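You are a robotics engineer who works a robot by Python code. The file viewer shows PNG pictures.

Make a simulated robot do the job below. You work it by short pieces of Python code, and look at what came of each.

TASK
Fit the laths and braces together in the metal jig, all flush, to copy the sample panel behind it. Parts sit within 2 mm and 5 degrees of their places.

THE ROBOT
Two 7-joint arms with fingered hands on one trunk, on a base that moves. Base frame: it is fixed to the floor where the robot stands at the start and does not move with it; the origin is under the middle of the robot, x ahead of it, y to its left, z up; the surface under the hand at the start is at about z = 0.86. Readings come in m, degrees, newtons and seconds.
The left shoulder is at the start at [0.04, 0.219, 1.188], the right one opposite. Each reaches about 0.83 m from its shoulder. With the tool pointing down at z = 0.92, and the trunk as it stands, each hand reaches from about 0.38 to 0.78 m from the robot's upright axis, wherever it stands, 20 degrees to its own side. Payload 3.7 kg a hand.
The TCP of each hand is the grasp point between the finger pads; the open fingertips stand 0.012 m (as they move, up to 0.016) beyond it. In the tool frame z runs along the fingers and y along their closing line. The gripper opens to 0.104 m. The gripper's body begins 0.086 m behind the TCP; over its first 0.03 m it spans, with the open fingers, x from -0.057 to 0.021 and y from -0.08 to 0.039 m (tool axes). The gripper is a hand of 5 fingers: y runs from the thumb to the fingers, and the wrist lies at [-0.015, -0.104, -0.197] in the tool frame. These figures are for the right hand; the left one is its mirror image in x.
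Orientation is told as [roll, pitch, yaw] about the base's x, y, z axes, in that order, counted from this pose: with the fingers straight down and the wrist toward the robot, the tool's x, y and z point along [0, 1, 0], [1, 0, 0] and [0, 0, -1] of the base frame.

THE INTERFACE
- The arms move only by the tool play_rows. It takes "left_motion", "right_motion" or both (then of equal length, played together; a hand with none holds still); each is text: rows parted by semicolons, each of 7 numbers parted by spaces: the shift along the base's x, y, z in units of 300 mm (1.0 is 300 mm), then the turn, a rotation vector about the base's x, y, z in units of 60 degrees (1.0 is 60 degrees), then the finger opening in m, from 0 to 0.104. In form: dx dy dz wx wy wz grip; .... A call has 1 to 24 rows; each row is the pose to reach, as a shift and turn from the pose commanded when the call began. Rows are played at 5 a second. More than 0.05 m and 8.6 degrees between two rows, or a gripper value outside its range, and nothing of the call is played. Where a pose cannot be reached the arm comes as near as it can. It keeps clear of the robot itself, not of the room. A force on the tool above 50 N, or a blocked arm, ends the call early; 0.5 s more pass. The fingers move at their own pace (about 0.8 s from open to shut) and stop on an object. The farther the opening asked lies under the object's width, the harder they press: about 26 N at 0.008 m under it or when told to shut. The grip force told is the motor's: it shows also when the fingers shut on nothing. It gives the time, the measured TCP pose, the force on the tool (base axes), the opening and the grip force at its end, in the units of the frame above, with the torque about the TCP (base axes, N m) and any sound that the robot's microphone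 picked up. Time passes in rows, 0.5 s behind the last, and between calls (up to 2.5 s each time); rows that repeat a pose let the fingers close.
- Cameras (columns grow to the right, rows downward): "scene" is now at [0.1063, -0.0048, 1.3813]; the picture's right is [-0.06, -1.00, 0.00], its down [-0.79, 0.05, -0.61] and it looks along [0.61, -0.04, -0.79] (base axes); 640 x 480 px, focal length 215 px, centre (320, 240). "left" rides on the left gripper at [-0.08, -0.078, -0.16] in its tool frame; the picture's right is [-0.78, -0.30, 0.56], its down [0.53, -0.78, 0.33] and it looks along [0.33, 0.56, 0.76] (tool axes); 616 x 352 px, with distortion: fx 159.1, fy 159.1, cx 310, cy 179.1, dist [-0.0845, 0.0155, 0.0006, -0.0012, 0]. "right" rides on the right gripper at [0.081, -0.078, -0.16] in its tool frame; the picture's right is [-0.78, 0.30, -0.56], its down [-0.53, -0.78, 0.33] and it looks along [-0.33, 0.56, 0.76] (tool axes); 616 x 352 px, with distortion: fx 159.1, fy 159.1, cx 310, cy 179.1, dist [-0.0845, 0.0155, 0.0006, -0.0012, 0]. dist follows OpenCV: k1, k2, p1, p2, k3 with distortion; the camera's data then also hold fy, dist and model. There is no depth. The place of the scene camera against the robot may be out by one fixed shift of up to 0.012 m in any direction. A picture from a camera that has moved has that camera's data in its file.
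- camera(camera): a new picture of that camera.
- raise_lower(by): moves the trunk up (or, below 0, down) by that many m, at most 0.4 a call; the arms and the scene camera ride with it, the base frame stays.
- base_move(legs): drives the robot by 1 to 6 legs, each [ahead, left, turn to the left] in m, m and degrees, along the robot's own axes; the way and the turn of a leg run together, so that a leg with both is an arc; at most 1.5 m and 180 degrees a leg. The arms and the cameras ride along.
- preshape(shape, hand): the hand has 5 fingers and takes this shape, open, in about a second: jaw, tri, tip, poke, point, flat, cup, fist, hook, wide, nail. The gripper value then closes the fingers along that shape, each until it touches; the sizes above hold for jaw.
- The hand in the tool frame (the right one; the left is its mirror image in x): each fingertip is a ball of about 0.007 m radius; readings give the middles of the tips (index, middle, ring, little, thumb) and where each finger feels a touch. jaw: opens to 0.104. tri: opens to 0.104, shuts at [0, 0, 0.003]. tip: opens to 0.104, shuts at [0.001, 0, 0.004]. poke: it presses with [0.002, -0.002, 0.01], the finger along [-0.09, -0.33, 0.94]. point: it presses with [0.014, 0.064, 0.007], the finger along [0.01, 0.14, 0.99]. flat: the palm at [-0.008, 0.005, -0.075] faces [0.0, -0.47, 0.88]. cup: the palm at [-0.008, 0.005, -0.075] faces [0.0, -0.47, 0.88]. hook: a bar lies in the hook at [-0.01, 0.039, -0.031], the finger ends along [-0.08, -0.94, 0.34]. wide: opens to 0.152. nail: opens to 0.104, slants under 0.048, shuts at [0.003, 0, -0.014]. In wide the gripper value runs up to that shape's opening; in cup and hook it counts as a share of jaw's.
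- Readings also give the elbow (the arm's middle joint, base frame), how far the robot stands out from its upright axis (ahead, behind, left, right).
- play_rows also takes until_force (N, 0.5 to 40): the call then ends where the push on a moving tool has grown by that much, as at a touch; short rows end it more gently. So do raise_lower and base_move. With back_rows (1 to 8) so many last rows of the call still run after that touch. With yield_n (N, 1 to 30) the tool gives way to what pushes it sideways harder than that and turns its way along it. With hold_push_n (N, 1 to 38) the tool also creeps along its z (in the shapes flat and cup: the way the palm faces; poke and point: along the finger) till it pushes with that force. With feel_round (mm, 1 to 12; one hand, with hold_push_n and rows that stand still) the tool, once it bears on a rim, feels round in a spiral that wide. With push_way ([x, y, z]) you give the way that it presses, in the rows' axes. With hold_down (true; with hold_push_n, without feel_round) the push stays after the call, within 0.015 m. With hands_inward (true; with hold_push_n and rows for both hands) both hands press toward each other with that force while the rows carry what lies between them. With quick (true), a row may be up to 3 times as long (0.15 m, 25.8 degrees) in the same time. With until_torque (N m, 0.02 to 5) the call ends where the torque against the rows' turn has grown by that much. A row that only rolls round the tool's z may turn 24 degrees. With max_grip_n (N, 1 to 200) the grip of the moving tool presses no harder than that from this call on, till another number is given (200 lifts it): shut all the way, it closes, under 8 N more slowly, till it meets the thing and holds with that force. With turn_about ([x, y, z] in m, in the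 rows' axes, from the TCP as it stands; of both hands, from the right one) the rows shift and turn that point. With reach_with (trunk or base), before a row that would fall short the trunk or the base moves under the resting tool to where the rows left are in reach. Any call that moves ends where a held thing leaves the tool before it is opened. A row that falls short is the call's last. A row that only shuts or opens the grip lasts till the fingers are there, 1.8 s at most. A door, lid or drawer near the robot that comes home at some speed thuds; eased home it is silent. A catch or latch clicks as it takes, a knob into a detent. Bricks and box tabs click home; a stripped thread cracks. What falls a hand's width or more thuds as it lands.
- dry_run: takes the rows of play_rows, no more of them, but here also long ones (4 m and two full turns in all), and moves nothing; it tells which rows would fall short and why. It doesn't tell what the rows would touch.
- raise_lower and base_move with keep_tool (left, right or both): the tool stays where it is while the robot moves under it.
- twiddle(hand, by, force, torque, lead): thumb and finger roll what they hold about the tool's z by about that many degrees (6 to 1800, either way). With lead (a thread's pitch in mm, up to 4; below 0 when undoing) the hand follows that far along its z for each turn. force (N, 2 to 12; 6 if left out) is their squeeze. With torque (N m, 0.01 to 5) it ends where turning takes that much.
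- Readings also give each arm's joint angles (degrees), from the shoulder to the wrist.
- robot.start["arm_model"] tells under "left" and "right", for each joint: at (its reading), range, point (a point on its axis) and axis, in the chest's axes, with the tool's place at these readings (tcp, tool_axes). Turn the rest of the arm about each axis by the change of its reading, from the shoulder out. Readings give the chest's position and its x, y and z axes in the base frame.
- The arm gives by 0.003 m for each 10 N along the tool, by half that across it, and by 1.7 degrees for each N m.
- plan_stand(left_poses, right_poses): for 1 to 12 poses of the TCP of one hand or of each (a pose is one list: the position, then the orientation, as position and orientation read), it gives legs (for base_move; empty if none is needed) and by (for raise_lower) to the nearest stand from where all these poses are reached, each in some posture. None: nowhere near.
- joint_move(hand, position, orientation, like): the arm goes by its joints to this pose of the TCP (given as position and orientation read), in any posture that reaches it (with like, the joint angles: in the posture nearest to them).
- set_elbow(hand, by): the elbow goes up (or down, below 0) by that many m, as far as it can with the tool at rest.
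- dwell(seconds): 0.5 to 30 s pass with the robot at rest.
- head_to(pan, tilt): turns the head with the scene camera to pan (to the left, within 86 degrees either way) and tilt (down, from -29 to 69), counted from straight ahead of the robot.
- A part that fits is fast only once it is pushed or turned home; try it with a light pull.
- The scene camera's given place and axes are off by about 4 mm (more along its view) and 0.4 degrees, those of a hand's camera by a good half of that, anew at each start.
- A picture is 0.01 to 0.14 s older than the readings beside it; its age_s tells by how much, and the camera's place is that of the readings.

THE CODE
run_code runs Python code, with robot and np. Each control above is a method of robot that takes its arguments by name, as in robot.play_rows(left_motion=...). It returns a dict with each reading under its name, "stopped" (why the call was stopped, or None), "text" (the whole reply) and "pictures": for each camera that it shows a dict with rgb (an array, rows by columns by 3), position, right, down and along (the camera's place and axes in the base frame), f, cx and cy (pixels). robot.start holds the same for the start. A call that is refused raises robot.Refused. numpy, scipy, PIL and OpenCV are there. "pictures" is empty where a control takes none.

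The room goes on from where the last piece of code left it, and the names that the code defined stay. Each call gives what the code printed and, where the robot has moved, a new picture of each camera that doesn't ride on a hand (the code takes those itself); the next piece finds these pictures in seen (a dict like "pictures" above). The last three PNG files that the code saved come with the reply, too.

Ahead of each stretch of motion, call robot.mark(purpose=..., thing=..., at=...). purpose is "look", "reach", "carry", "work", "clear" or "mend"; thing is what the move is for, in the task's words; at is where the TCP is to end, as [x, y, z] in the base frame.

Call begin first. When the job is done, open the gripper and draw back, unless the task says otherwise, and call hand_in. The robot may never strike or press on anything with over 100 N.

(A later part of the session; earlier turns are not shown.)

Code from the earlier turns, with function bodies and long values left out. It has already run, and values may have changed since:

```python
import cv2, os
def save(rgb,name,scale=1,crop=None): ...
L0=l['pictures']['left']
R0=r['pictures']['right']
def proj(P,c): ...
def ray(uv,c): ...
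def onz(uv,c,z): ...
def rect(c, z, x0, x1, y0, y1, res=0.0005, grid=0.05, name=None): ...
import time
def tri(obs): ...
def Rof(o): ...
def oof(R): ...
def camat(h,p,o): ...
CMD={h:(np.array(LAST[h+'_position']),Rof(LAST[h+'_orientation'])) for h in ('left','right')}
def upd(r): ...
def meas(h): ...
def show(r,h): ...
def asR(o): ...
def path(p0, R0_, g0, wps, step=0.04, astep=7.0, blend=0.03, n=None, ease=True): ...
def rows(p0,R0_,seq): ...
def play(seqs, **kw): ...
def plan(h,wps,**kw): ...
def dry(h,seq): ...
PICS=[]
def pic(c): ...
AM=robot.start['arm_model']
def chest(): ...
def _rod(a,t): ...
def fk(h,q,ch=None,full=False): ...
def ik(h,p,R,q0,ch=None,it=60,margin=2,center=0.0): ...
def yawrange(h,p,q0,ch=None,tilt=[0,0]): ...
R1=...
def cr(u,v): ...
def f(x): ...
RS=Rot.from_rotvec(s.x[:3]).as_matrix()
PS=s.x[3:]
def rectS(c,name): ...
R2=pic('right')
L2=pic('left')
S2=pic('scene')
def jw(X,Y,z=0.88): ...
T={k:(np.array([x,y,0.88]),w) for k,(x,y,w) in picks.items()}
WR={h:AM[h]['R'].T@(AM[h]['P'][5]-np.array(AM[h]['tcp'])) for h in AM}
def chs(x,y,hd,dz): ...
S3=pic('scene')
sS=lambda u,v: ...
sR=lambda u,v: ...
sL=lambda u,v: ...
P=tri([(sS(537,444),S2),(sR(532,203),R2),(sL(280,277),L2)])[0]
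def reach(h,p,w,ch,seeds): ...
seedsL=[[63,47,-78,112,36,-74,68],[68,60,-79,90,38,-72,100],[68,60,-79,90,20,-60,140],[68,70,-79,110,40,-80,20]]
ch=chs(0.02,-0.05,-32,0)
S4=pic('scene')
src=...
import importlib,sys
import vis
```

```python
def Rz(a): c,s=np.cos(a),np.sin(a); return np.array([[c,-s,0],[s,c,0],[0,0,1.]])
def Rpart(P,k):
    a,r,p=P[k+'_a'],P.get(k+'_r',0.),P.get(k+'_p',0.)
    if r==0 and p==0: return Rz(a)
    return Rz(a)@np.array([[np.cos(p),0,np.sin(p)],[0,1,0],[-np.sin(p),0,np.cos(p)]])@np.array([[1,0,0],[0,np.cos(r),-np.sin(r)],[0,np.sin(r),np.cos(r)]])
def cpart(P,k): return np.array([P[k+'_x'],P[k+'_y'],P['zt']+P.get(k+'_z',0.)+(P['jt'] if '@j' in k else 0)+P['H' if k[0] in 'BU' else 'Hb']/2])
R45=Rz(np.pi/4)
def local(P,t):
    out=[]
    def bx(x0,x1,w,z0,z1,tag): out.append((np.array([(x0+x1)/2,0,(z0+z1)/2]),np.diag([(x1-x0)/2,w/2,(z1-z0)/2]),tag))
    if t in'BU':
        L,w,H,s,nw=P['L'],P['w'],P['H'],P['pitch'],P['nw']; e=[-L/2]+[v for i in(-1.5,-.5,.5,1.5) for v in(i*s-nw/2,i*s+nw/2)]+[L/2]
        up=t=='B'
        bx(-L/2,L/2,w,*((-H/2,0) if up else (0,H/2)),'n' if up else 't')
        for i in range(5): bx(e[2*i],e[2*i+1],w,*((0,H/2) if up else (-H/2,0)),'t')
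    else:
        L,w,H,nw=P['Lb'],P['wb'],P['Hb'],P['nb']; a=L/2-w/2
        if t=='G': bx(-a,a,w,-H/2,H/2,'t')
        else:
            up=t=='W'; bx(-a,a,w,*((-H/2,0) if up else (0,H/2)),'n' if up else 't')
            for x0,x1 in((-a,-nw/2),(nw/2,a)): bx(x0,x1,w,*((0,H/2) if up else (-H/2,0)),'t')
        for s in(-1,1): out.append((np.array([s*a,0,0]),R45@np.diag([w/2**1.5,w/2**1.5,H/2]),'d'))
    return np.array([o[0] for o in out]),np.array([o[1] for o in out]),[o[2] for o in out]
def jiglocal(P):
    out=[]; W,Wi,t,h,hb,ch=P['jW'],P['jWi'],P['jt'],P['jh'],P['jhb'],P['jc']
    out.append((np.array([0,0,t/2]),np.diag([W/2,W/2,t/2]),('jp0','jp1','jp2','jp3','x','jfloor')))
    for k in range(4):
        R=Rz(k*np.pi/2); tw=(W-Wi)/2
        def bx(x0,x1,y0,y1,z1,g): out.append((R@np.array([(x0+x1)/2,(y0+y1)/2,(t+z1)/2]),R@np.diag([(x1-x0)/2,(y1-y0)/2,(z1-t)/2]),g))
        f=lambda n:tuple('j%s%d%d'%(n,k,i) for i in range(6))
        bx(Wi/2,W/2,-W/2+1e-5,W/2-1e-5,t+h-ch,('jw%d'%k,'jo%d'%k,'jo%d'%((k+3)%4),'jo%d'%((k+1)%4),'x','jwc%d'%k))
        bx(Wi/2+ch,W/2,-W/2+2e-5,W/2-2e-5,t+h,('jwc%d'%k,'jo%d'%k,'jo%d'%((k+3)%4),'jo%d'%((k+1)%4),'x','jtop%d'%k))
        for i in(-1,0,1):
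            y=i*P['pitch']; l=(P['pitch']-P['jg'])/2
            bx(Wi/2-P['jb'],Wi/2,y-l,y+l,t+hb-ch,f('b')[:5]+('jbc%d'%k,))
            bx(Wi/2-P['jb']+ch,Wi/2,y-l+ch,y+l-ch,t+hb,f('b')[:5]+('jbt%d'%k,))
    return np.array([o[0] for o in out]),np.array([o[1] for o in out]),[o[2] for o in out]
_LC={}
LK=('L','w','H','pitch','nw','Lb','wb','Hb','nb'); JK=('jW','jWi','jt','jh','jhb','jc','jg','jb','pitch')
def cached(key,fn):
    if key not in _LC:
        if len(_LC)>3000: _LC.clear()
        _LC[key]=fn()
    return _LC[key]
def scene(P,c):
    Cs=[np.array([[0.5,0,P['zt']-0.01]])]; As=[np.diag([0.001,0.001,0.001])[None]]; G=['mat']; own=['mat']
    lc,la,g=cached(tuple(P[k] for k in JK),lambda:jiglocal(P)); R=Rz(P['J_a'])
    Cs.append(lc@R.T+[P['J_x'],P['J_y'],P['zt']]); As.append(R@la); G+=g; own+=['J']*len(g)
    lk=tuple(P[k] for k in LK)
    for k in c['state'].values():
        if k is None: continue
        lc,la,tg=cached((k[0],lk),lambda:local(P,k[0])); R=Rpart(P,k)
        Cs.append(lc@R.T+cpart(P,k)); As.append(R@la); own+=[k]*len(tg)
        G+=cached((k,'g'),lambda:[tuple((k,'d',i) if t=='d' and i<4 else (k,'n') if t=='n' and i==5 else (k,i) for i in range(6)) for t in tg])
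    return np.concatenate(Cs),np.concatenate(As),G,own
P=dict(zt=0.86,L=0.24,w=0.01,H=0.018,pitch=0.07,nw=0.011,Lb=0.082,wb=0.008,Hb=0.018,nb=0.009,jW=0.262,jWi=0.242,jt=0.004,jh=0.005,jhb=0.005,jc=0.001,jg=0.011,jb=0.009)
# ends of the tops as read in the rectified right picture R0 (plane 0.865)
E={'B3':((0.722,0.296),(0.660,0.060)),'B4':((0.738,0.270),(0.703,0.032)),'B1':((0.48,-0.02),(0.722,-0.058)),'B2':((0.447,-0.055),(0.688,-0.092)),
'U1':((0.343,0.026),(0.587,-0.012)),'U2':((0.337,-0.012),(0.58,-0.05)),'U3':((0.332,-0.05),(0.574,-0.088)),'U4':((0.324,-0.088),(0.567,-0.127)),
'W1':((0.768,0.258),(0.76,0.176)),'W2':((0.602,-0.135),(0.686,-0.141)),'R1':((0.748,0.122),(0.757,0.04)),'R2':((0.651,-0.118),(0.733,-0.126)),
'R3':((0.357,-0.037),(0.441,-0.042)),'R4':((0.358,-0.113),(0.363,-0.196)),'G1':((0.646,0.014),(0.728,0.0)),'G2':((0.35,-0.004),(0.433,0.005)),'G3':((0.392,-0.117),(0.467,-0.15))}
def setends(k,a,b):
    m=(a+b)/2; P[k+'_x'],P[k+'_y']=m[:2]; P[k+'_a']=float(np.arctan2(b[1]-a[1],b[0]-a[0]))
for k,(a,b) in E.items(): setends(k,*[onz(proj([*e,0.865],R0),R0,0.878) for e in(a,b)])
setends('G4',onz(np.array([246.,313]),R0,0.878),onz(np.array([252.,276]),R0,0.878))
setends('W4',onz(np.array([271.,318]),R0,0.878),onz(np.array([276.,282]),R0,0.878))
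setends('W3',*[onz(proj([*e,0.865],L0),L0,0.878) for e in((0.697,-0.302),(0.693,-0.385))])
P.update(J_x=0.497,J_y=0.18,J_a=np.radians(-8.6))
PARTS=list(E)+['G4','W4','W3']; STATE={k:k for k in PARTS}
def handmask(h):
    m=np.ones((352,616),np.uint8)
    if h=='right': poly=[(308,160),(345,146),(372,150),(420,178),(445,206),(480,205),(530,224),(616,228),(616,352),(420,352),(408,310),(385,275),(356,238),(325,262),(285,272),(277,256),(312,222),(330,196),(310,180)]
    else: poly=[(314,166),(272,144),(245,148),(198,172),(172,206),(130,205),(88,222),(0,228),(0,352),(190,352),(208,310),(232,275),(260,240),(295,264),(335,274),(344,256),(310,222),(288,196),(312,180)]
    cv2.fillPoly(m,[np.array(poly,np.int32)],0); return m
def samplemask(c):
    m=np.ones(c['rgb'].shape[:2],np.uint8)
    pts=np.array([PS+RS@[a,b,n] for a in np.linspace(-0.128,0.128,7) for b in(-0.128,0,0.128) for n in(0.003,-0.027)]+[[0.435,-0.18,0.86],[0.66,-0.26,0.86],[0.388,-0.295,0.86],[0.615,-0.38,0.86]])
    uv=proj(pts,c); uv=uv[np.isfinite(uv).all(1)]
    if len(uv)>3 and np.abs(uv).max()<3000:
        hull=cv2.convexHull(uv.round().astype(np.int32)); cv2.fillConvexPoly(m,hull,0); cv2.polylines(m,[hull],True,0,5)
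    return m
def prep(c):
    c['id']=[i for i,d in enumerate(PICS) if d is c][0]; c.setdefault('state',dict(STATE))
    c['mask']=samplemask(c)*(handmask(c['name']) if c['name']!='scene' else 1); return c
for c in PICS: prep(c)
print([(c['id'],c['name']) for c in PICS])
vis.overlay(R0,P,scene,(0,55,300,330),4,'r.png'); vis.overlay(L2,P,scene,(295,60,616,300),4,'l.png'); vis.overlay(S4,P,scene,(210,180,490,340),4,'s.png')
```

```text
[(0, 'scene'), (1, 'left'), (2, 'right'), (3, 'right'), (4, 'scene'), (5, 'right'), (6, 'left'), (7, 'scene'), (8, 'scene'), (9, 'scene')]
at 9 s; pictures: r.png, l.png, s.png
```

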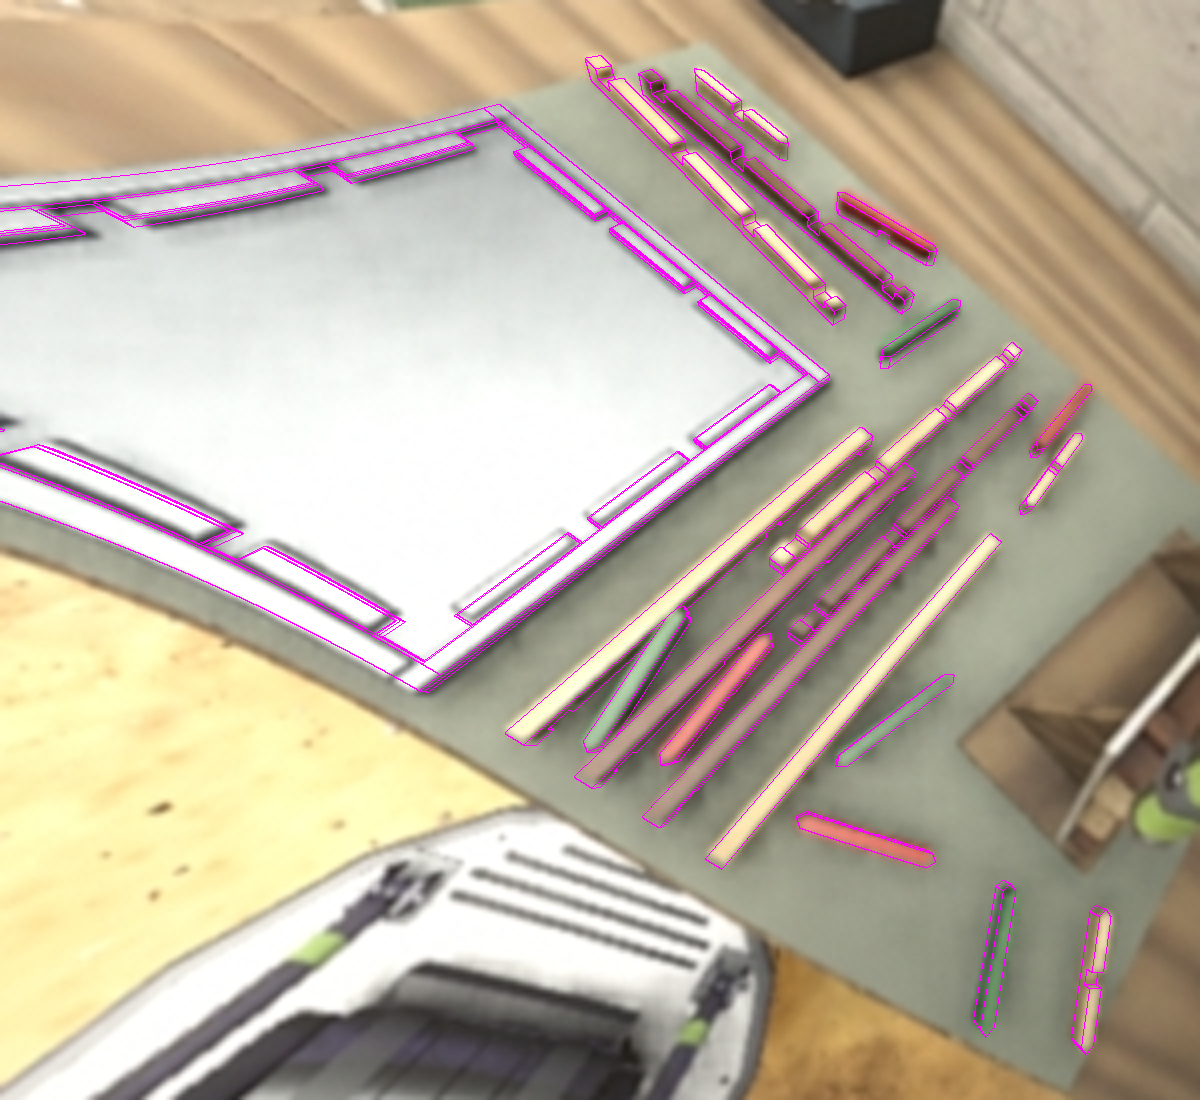

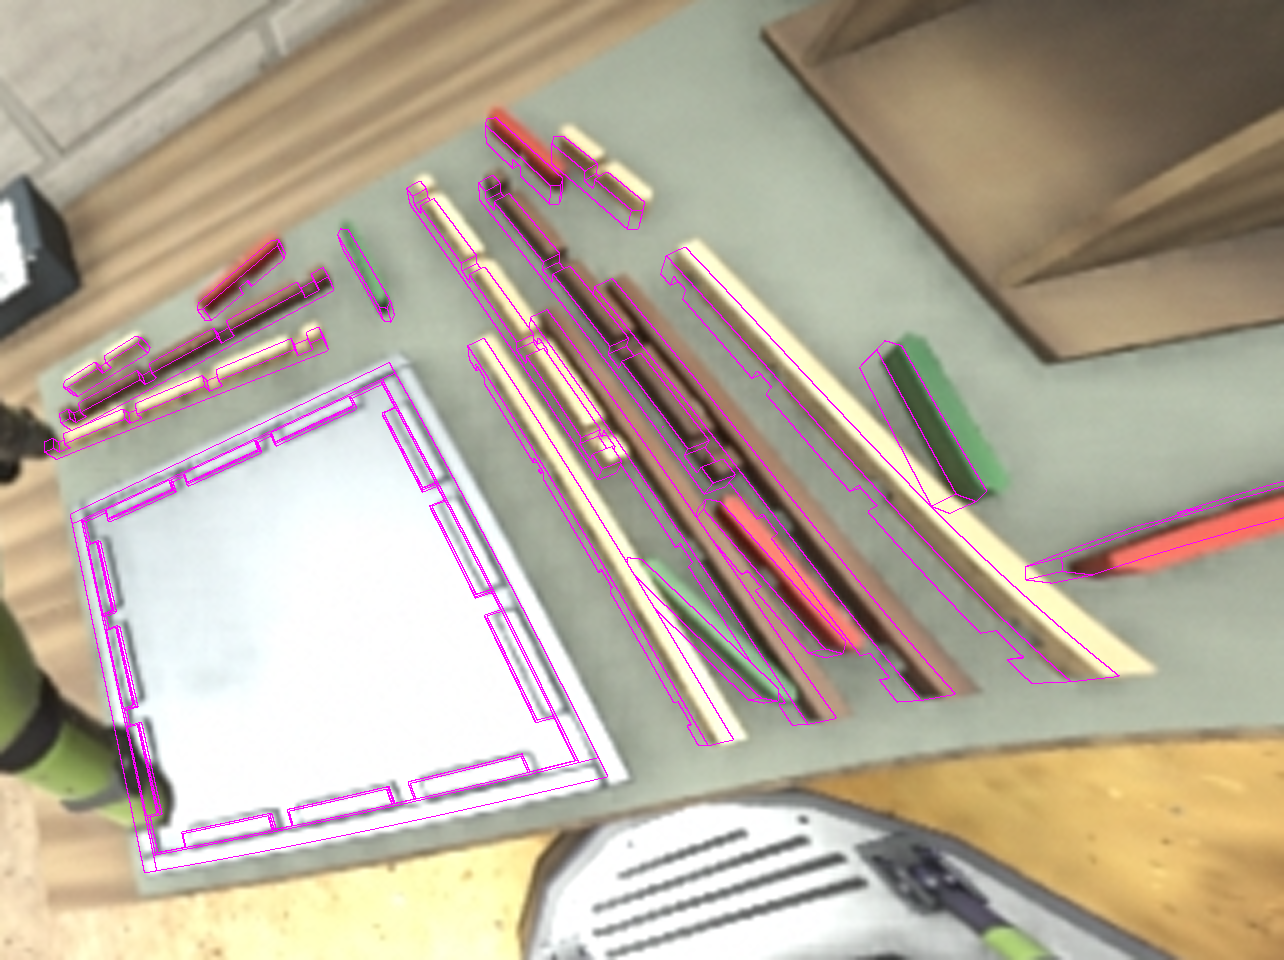

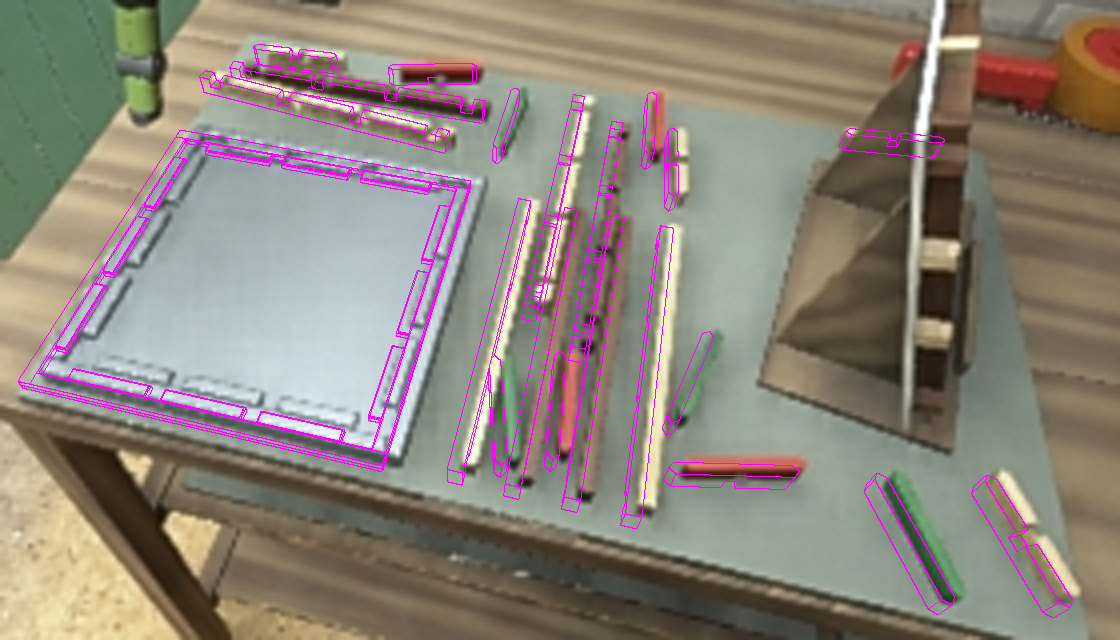

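```python
t0=time.time()
def fcam(n,t=0.003,r=0.005): return {f'cam_{n}_{i}':(t if i<3 else r) for i in range(6)}
def fpic(c,t=0.0005,r=0.002): return {f'pic{c["id"]}_{i}':(t if i<3 else r) for i in range(6)}
def fpose(k,t=0.01,a=0.1): return {k+'_x':t,k+'_y':t,k+'_a':a}
for c in (L2,S4):
    vis.fit([c],P,scene,fcam(c['name'],0.01,0.01),iters=6,extra=[3,3,2,2,1,1]); print(time.time()-t0)
print({k:round(v,4) for k,v in P.items() if k.startswith('cam')})
```

```text
it 0 cost [47.2] step 0.02398
it 5 cost [46.3] step 0.00043
4.749391317367554
it 0 cost [49.9] step 0.01085
it 5 cost [46.7] step 0.00156
6.837617874145508
{'cam_left_0': -0.0001, 'cam_left_1': 0.0035, 'cam_left_2': 0.0056, 'cam_left_3': 0.0016, 'cam_left_4': -0.0022, 'cam_left_5': -0.0018, 'cam_scene_0': -0.0067, 'cam_scene_1': 0.0027, 'cam_scene_2': -0.0087, 'cam_scene_3': 0.0014, 'cam_scene_4': -0.0049, 'cam_scene_5': 0.0028}
at 9 s; pictures: none, as the robot has not moved
```

```python
t0=time.time()
DIM={k:0.003 for k in('L','w','H','pitch','Lb','wb','Hb','jW','jWi','jt','jb')}; DIM.update(nw=0.001,nb=0.001,jh=0.002,jhb=0.002,jc=0.0004,jg=0.001)
V=[L0,R0,R1,R2,L2,S2,S3,S4]
free={**fcam('left',0.002,0.004),**fcam('right',0.002,0.004),**fcam('scene',0.008,0.006),'zt':0.01,**fpose('J')}
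for k in PARTS: free.update(fpose(k))
for c in V: free.update(fpic(c))
pr={k:0. for k in free if k.startswith('cam')}
sd=vis.fit(V,P,scene,free,iters=3,extra=[1.5,1,0.5],prior0=pr); print(time.time()-t0)
free.update(DIM)
sd=vis.fit(V,P,scene,free,iters=4,prior0=pr); print(time.time()-t0)
def pp(keys,sd=None): print({k:(round(P[k]*1000,2) if sd is None else (round(P[k]*1000,2),round(float(sd[k])*1000,2))) for k in keys})
pp(list(DIM)+['zt'],sd); pp([k for k in free if k.startswith('cam')]); pp([k for k in free if k.startswith('pic')])
def pose(k): return (k,round(P[k+'_x'],4),round(P[k+'_y'],4),round(float(np.degrees(P[k+'_a'])),2))
print([pose(k) for k in ['J']+PARTS])
```

```text
it 0 cost [38.3, 45.4, 115.5, 53.3, 36.6, 41.8, 128.7, 38.7] step 0.05225
it 2 cost [47.7, 54.5, 150.0, 63.6, 46.3, 63.6, 154.3, 59.8] step 0.013
22.75365161895752
it 0 cost [51.1, 53.8, 136.7, 63.8, 49.5, 70.2, 152.7, 65.8] step 0.01504
it 3 cost [39.5, 39.8, 108.3, 52.3, 37.4, 62.8, 150.6, 58.6] step 0.00282
60.87983679771423
{'L': (235.88, 0.57), 'w': (10.6, 0.04), 'H': (16.43, 0.1), 'pitch': (67.45, 0.17), 'Lb': (79.74, 0.24), 'wb': (8.29, 0.05), 'Hb': (16.98, 0.11), 'jW': (258.21, 0.62), 'jWi': (236.33, 0.57), 'jt': (9.52, 0.17), 'jb': (11.08, 0.04), 'nw': (10.78, 0.17), 'nb': (8.21, 0.29), 'jh': (5.83, 0.15), 'jhb': (4.52, 0.15), 'jc': (1.69, 0.06), 'jg': (11.14, 0.13), 'zt': (863.42, 1.75)}
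{'cam_left_0': 1.83, 'cam_left_1': -7.85, 'cam_left_2': 9.27, 'cam_left_3': 5.39, 'cam_left_4': 0.43, 'cam_left_5': 6.66, 'cam_right_0': 5.93, 'cam_right_1': -8.0, 'cam_right_2': 2.42, 'cam_right_3': -9.85, 'cam_right_4': 5.07, 'cam_right_5': -0.44, 'cam_scene_0': -6.63, 'cam_scene_1': -5.02, 'cam_scene_2': -1.36, 'cam_scene_3': -1.11, 'cam_scene_4': 3.7, 'cam_scene_5': 8.11}
{'pic1_0': 0.66, 'pic1_1': -0.06, 'pic1_2': 0.07, 'pic1_3': 0.2, 'pic1_4': 0.59, 'pic1_5': -1.19, 'pic2_0': 0.13, 'pic2_1': -1.19, 'pic2_2': -0.73, 'pic2_3': 0.63, 'pic2_4': -1.39, 'pic2_5': -0.44, 'pic3_0': 1.18, 'pic3_1': 4.09, 'pic3_2': 1.39, 'pic3_3': -4.22, 'pic3_4': 5.07, 'pic3_5': -0.54, 'pic5_0': -0.71, 'pic5_1': -2.95, 'pic5_2': -0.54, 'pic5_3': 1.86, 'pic5_4': -2.35, 'pic5_5': -0.94, 'pic6_0': 0.01, 'pic6_1': -0.1, 'pic6_2': -0.41, 'pic6_3': 0.24, 'pic6_4': -1.02, 'pic6_5': -0.86, 'pic7_0': -0.43, 'pic7_1': 0.88, 'pic7_2': 0.6, 'pic7_3': -3.33, 'pic7_4': -2.13, 'pic7_5': -0.35, 'pic8_0': -0.83, 'pic8_1': -1.04, 'pic8_2': -0.48, 'pic8_3': 7.92, 'pic8_4': -4.04, 'pic8_5': 2.81, 'pic9_0': 0.09, 'pic9_1': 0.38, 'pic9_2': 0.09, 'pic9_3': -3.82, 'pic9_4': -3.36, 'pic9_5': -0.73}
[('J', 0.5051, 0.1689, -9.6), ('B3', 0.6922, 0.1642, -104.56), ('B4', 0.721, 0.1382, -99.18), ('B1', 0.6029, -0.0478, -9.83), ('B2', 0.5707, -0.0805, -9.55), ('U1', 0.4708, -0.0014, -9.54), ('U2', 0.4648, -0.0385, -9.68), ('U3', 0.4587, -0.0756, -9.71), ('U4', 0.4522, -0.1123, -9.48), ('W1', 0.7621, 0.1994, -94.81), ('W2', 0.6438, -0.1437, -5.27), ('R1', 0.7517, 0.0699, -84.59), ('R2', 0.6922, -0.1286, -5.93), ('R3', 0.407, -0.0464, -5.01), ('R4', 0.3689, -0.1574, -85.17), ('G1', 0.6877, -0.0023, -13.83), ('G2', 0.3991, -0.007, 4.95), ('G3', 0.436, -0.1371, -24.84), ('G4', 0.3347, -0.2613, 13.22), ('W4', 0.3395, -0.3269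, 12.66), ('W3', 0.6875, -0.3273, -94.83)]
at 9 s; pictures: none, as the robot has not moved
```

```python
t0=time.time()
V=[L0,R0,R2,L2,S2,S4]
for k in list(P):
    if k.startswith('pic'): P[k]=0.
free={**fcam('left',0.002,0.004),**fcam('right',0.002,0.004),**fcam('scene',0.008,0.006),'zt':0.01,**fpose('J'),**DIM}
for k in PARTS: free.update(fpose(k))
for c in V: free.update(fpic(c))
sd=vis.fit(V,P,scene,free,iters=7,extra=[1,0.5,0],prior0=pr); print(time.time()-t0)
pp(list(DIM)+['zt'],sd); pp([k for k in free if k.startswith('cam')]); pp([k for k in free if k.startswith('pic')])
def cmp(c,name,scale=4):
    o=c['last']; m=o['mask'][...,None]; d=o['I']-o['synth']; d=d-vis.blur(d*m,3)/np.maximum(vis.blur(m,3),1e-3)
    im=np.concatenate([o['I'],128+2*d*m],0 if o['I'].shape[1]>o['I'].shape[0] else 1); save(np.clip(im,0,255),name,scale)
cmp(L2,'l.png',3)
print([pose(k) for k in ['J']+PARTS])
```

```text
it 0 cost [30.8, 48.6, 67.6, 29.3, 46.6, 53.4] step 0.02664
it 6 cost [39.6, 33.9, 44.8, 37.6, 54.7, 51.8] step 0.00026
61.43289351463318
{'L': (234.55, 0.83), 'w': (10.65, 0.05), 'H': (16.88, 0.12), 'pitch': (66.85, 0.24), 'Lb': (79.04, 0.32), 'wb': (8.29, 0.06), 'Hb': (16.79, 0.13), 'jW': (256.2, 0.9), 'jWi': (233.45, 0.82), 'jt': (11.89, 0.19), 'jb': (11.05, 0.05), 'nw': (10.7, 0.17), 'nb': (8.17, 0.29), 'jh': (5.32, 0.14), 'jhb': (5.33, 0.15), 'jc': (2.04, 0.05), 'jg': (10.72, 0.11), 'zt': (866.95, 2.03)}
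{'cam_left_0': 1.58, 'cam_left_1': -2.48, 'cam_left_2': 4.3, 'cam_left_3': 0.33, 'cam_left_4': -1.85, 'cam_left_5': 3.12, 'cam_right_0': 4.78, 'cam_right_1': -2.15, 'cam_right_2': 0.25, 'cam_right_3': -2.01, 'cam_right_4': -1.93, 'cam_right_5': -0.94, 'cam_scene_0': -7.57, 'cam_scene_1': -0.34, 'cam_scene_2': -6.48, 'cam_scene_3': 2.79, 'cam_scene_4': 1.66, 'cam_scene_5': 1.53}
{'pic1_0': 0.45, 'pic1_1': -0.02, 'pic1_2': 0.16, 'pic1_3': 0.39, 'pic1_4': 0.78, 'pic1_5': -0.41, 'pic2_0': 0.07, 'pic2_1': 0.77, 'pic2_2': 0.55, 'pic2_3': -0.96, 'pic2_4': 1.17, 'pic2_5': 0.15, 'pic5_0': 0.14, 'pic5_1': -0.92, 'pic5_2': -0.39, 'pic5_3': 1.06, 'pic5_4': -0.43, 'pic5_5': -0.11, 'pic6_0': -0.21, 'pic6_1': -0.05, 'pic6_2': -0.36, 'pic6_3': 0.38, 'pic6_4': -0.83, 'pic6_5': -0.08, 'pic7_0': -0.45, 'pic7_1': 0.02, 'pic7_2': 0.19, 'pic7_3': 0.11, 'pic7_4': 0.17, 'pic7_5': -0.03, 'pic9_0': 0.44, 'pic9_1': 0.07, 'pic9_2': -0.16, 'pic9_3': -0.09, 'pic9_4': -0.49, 'pic9_5': -0.23}
[('J', 0.4957, 0.171, -9.19), ('B3', 0.6825, 0.1677, -104.31), ('B4', 0.7115, 0.142, -98.95), ('B1', 0.5949, -0.0434, -9.36), ('B2', 0.5631, -0.0762, -9.07), ('U1', 0.4632, 0.0018, -9.09), ('U2', 0.4575, -0.0352, -9.2), ('U3', 0.4516, -0.0722, -9.26), ('U4', 0.4454, -0.1087, -9.04), ('W1', 0.7525, 0.2038, -94.87), ('W2', 0.6364, -0.1387, -4.9), ('R1', 0.7425, 0.0736, -84.14), ('R2', 0.6845, -0.1233, -5.59), ('R3', 0.4, -0.0436, -4.44), ('R4', 0.363, -0.1545, -84.82), ('G1', 0.6804, 0.003, -13.13), ('G2', 0.3918, -0.0046, 5.75), ('G3', 0.4296, -0.1336, -24.41), ('G4', 0.3287, -0.2574, 13.64), ('W4', 0.3345, -0.3226, 13.1), ('W3', 0.681, -0.3207, -94.44)]
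at 9 s; pictures: l.png
```

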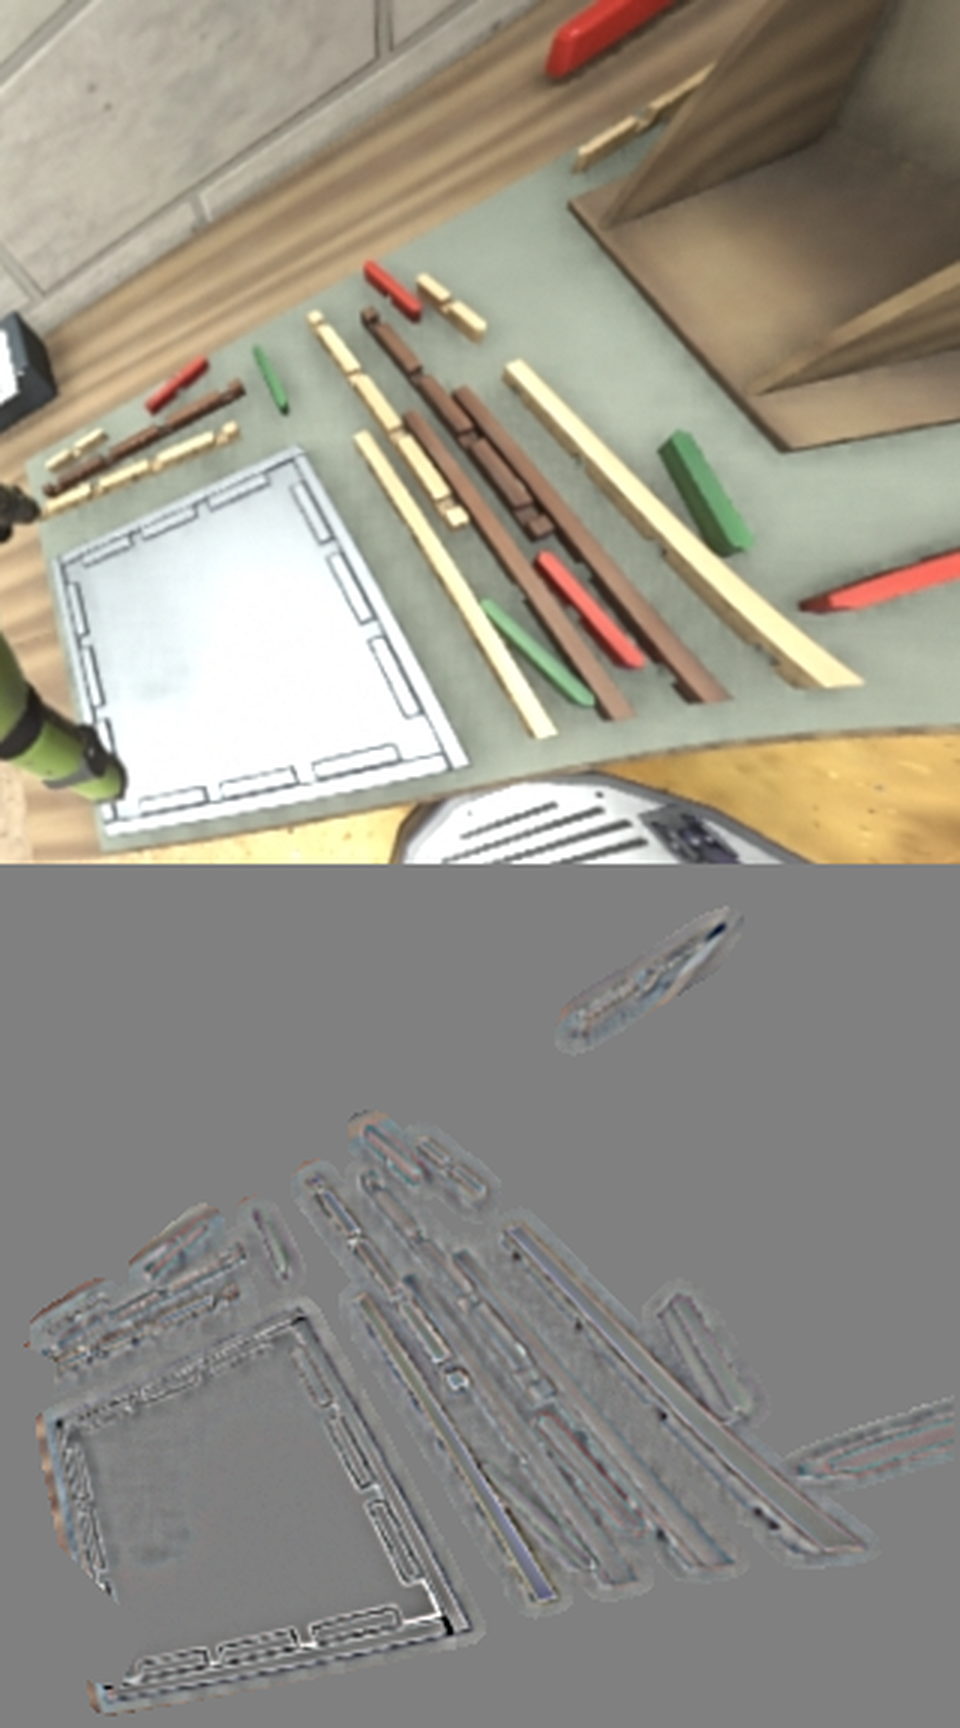

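```python
robot.mark(purpose='reach',thing='light lower lath',at=[0.6825,0.1677,0.882])
r=upd(robot.preshape(shape='tri',hand='left')); print(r['left_fingertips'],r['left_width'])
CMD['left']=meas('left')
seq=plan('left',[([0.55,0.175,1.0],[0,0,-6],0.04)])
t=dry('left',seq); print(t)
assert 'every row is in reach' in t
r=play({'left':seq}); print(r['left_fingertips'])
L3=prep(pic('left')); save(L3['rgb'],'l.png',2.2)
```

```text
[[-0.0093, 0.058, 0.0026], [0.009, 0.0594, 0.0041], [0.0257, -0.007, -0.0498], [0.0377, -0.0095, -0.0551], [0.0004, -0.0589, 0.0022]] 0.1019
every row is in reach
left fingertips at the last pose, as now bent (base frame): [[0.606, 0.16, 0.997], [0.609, 0.178, 0.996], [0.545, 0.202, 1.051], [0.544, 0.213, 1.056], [0.491, 0.182, 0.998]]
t 11.6 stop None left [0.5498, 0.1764, 1.0013] [0.1, 0.0, -5.9] F [0.9, -0.1, -0.3] T [-0.02, 0.0, 0.0] w 0.0399 gf 0.0 q [74.8, 44.2, -68.2, 104.2, 53.6, -79.2, 50.0] {}
[[-0.0086, 0.0272, 0.0043], [0.0078, 0.0269, 0.004], [0.0247, -0.0071, -0.0561], [0.0365, -0.0076, -0.0621], [-0.0005, -0.0281, 0.0034]]
at 12 s; pictures: scene, l.png
```

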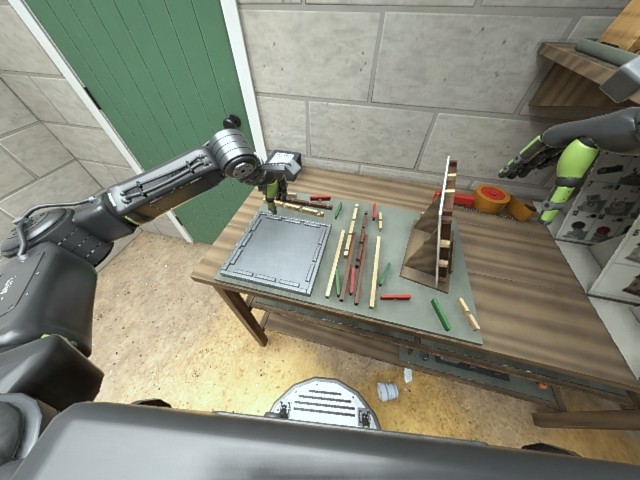

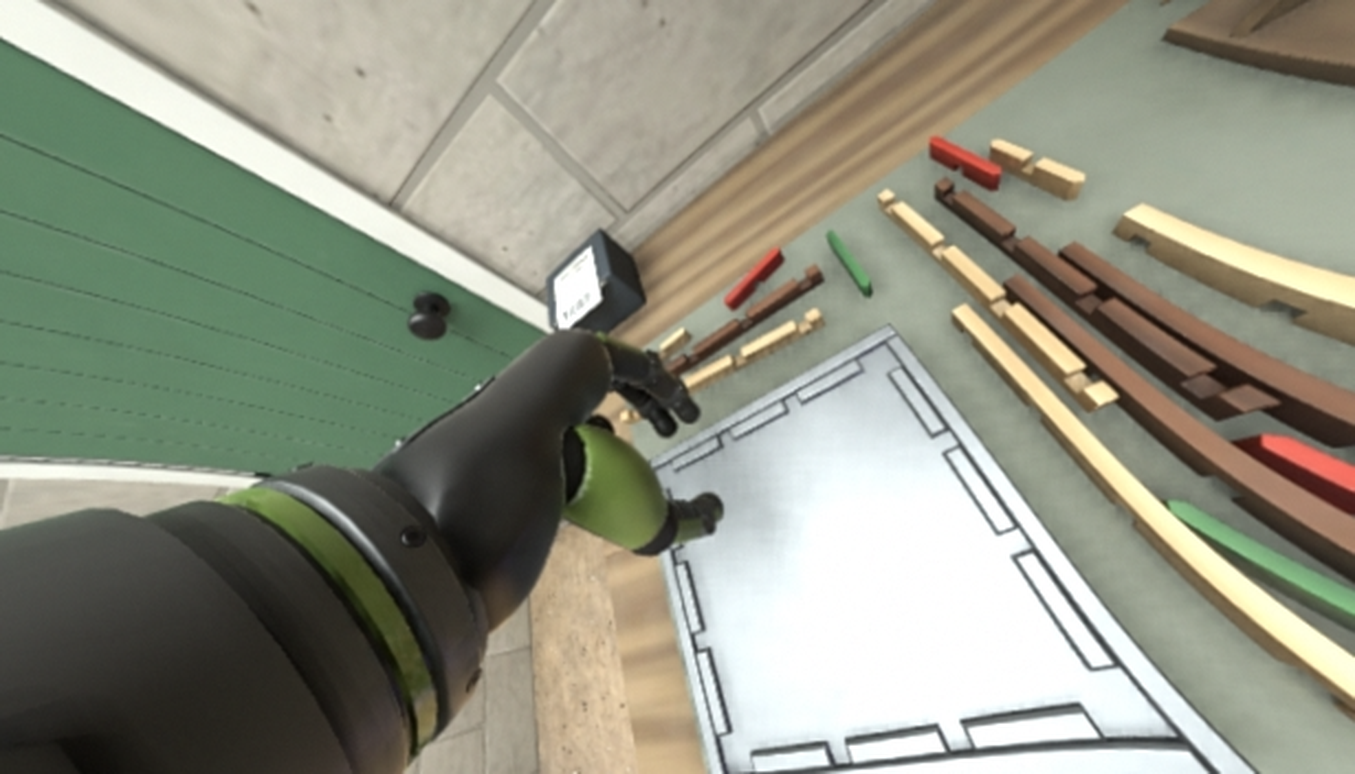

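```python
seq=plan('left',[([0.682,0.1677,0.925],[0,0,-14.3],0.021)])
t=dry('left',seq); assert 'every row is in reach' in t,t
r=play({'left':seq}); print(r['left_fingertips'])
L4=prep(pic('left')); S5=prep(pic('scene')); save(L4['rgb'],'l.png',2.2); save(L4['rgb'],'l2.png',7,(230,130,420,290))
print(proj(meas('left')[0]+np.array(r['left_fingertips'])@meas('left')[1].T,L4).round(1))
```

```text
t 13.1 stop None left [0.6811, 0.1674, 0.925] [0.0, 0.2, -14.0] F [0.8, -0.2, 0.3] T [-0.01, 0.01, 0.01] w 0.019 gf 0.1 q [73.8, 26.1, -70.2, 61.0, 59.1, -58.5, 20.6] {}
[[-0.0076, 0.0174, 0.0043], [0.0088, 0.017, 0.0039], [0.0247, -0.0071, -0.0561], [0.0369, -0.0077, -0.0619], [0.0, -0.0154, 0.0025]]
[[315.7 195. ]
 [305.8 201.5]
 [264.8 216.5]
 [252.  221.7]
 [318.7 221. ]]
at 13 s; pictures: scene, l.png, l2.png
```

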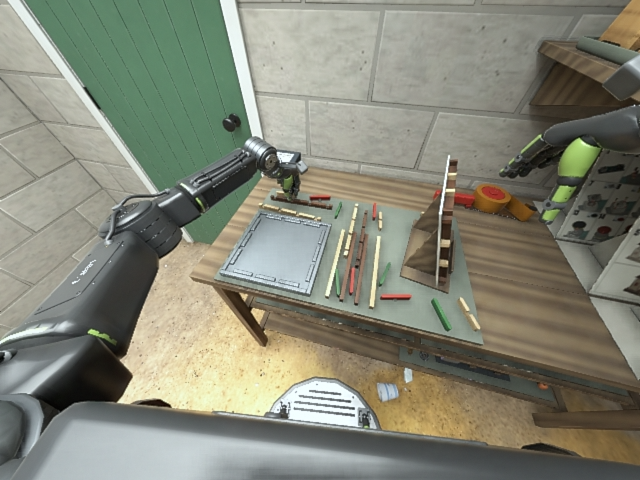

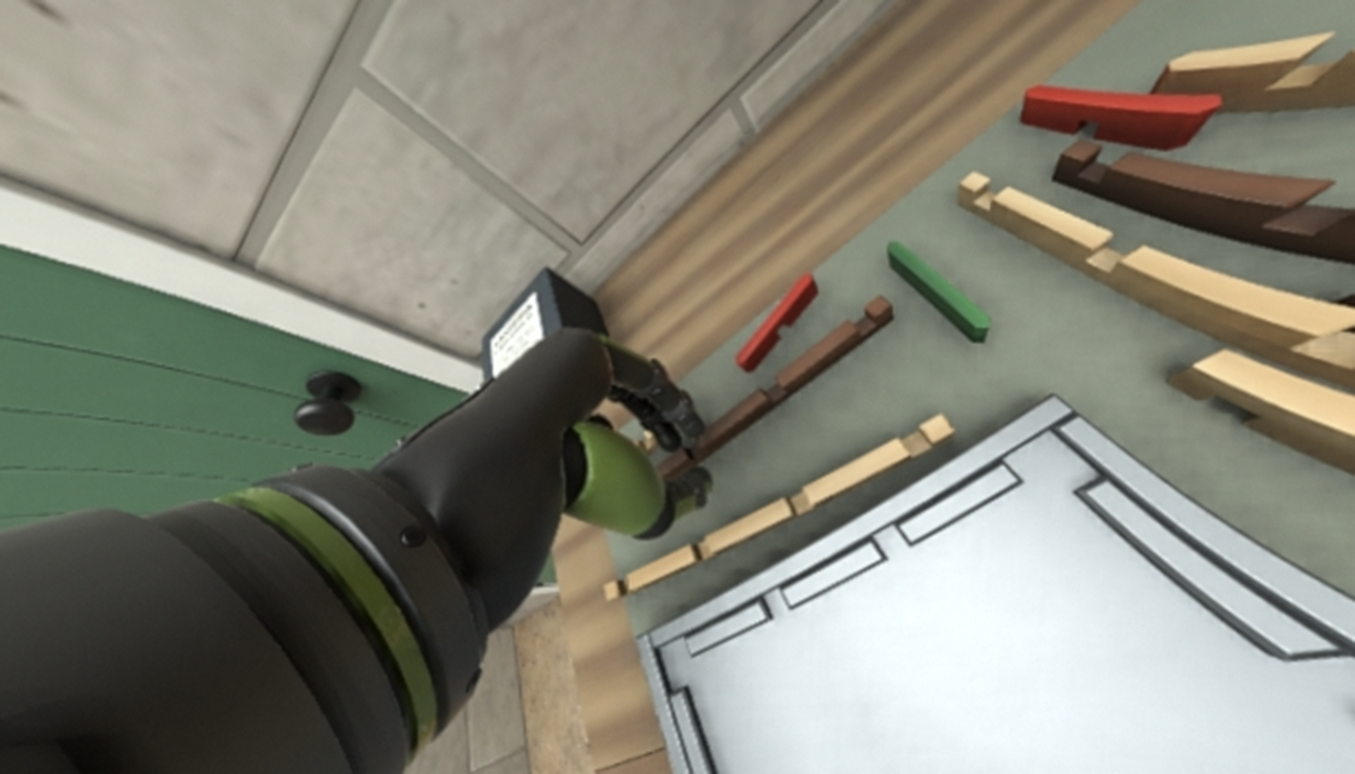

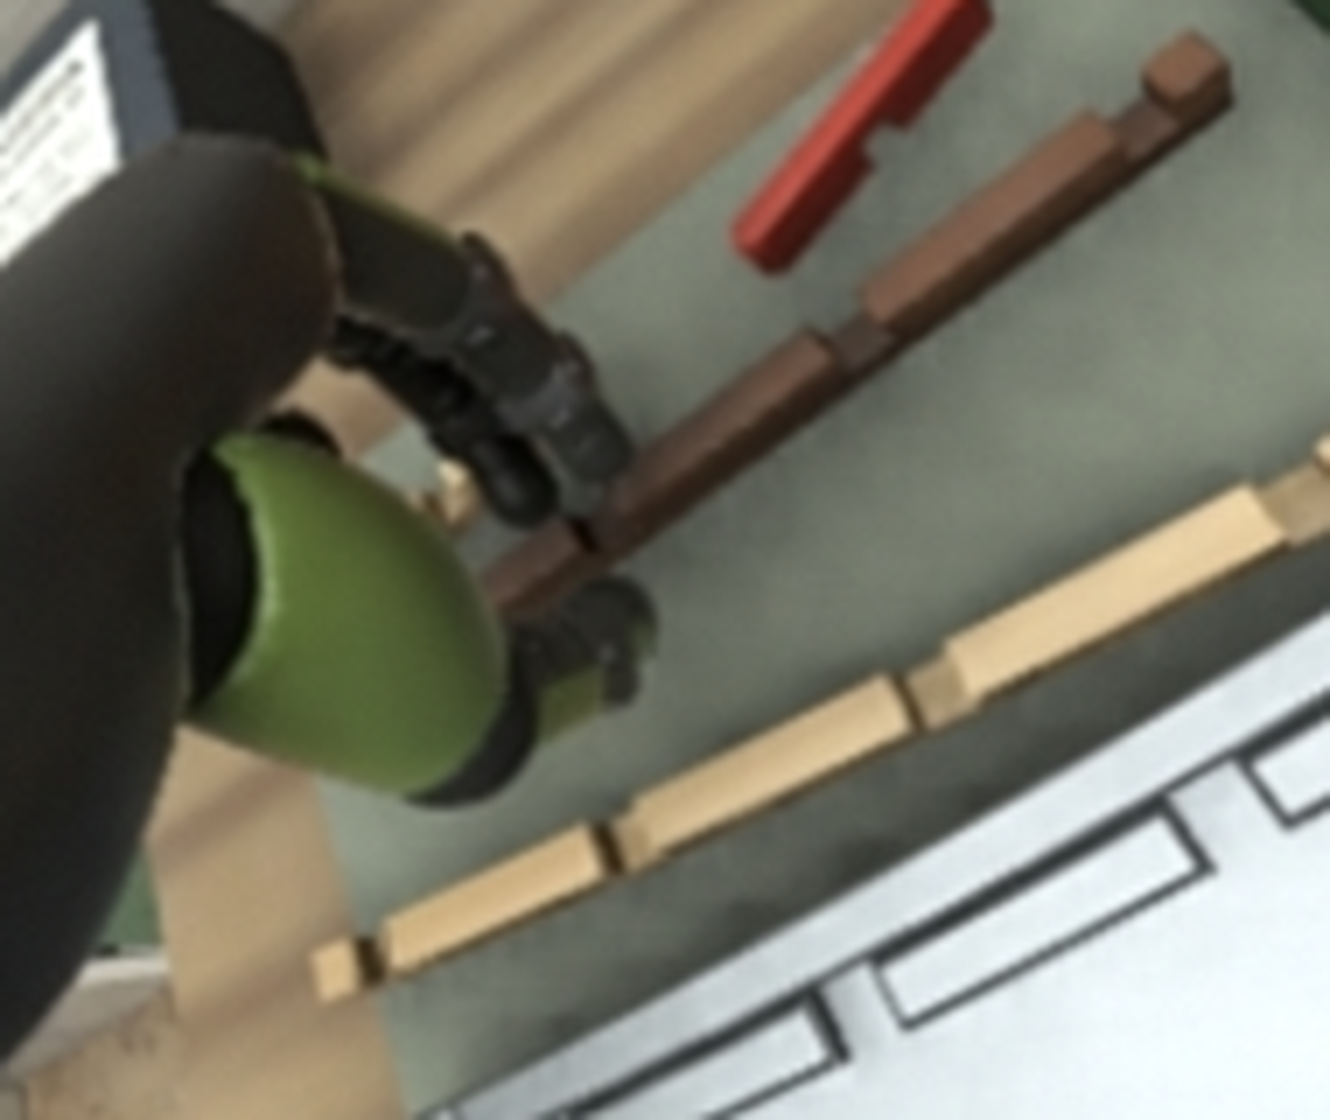

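```python
print(r['text'])
a=S4['rgb'][175:310,210:420]; b=S5['rgb'][175:310,210:420]
save(np.concatenate([a,b],0),'s.png',5)
vis.overlay(L4,P,scene,(260,0,616,352),3,'l.png')
```

```text
time_s: 13.1
left_position: [0.6811, 0.1674, 0.925]
left_orientation: [0.0, 0.2, -14.0]
left_wrist_force: [0.8, -0.2, 0.3]
left_ft_torque: [-0.01, 0.01, 0.01]
left_width: 0.019
left_finger_force: 0.1
left_shape: tri
left_fingertips: [[-0.0076, 0.0174, 0.0043], [0.0088, 0.017, 0.0039], [0.0247, -0.0071, -0.0561], [0.0369, -0.0077, -0.0619], [0.0, -0.0154, 0.0025]]
left_joint angles: [73.8, 26.1, -70.2, 61.0, 59.1, -58.5, 20.6]
left_elbow: [0.324, 0.3454, 1.1137]
right_position: [0.4175, -0.2904, 1.171]
right_orientation: [2.3, 0.2, 0.2]
right_wrist_force: [-0.1, 0.5, 0.8]
right_ft_torque: [-0.01, 0.0, 0.0]
right_width: 0.1038
right_finger_force: 0.3
right_shape: jaw
right_fingertips: [[0.0058, 0.0585, 0.0028], [-0.0118, 0.0584, 0.0034], [-0.0285, 0.0589, 0.0004], [-0.0433, 0.0577, -0.0193], [0.0004, -0.0585, 0.0017]]
right_joint angles: [88.2, 68.5, -47.8, 120.4, -97.7, 100.0, -132.4]
right_elbow: [0.1734, -0.5063, 1.1962]
left joints allow a turn about the tool's z of: [40.0, -80.0]
trunk travel left (down, up): [-0.426, 0.045]
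robot x, y, heading: [0.0042, 0.002, 0.2]
stands out: [0.741, 0.326, 0.416, 0.585]
chest position: [0.0026, -0.0001, 1.188]
chest axes: [[1.0, 0.005, -0.0027], [-0.005, 1.0, 0.001], [0.0027, -0.001, 1.0]]
head pan, tilt: [4.9, 50.0]
stops so far: 1, the hardest at 56 N
at 13 s; pictures: s.png, l.png
```

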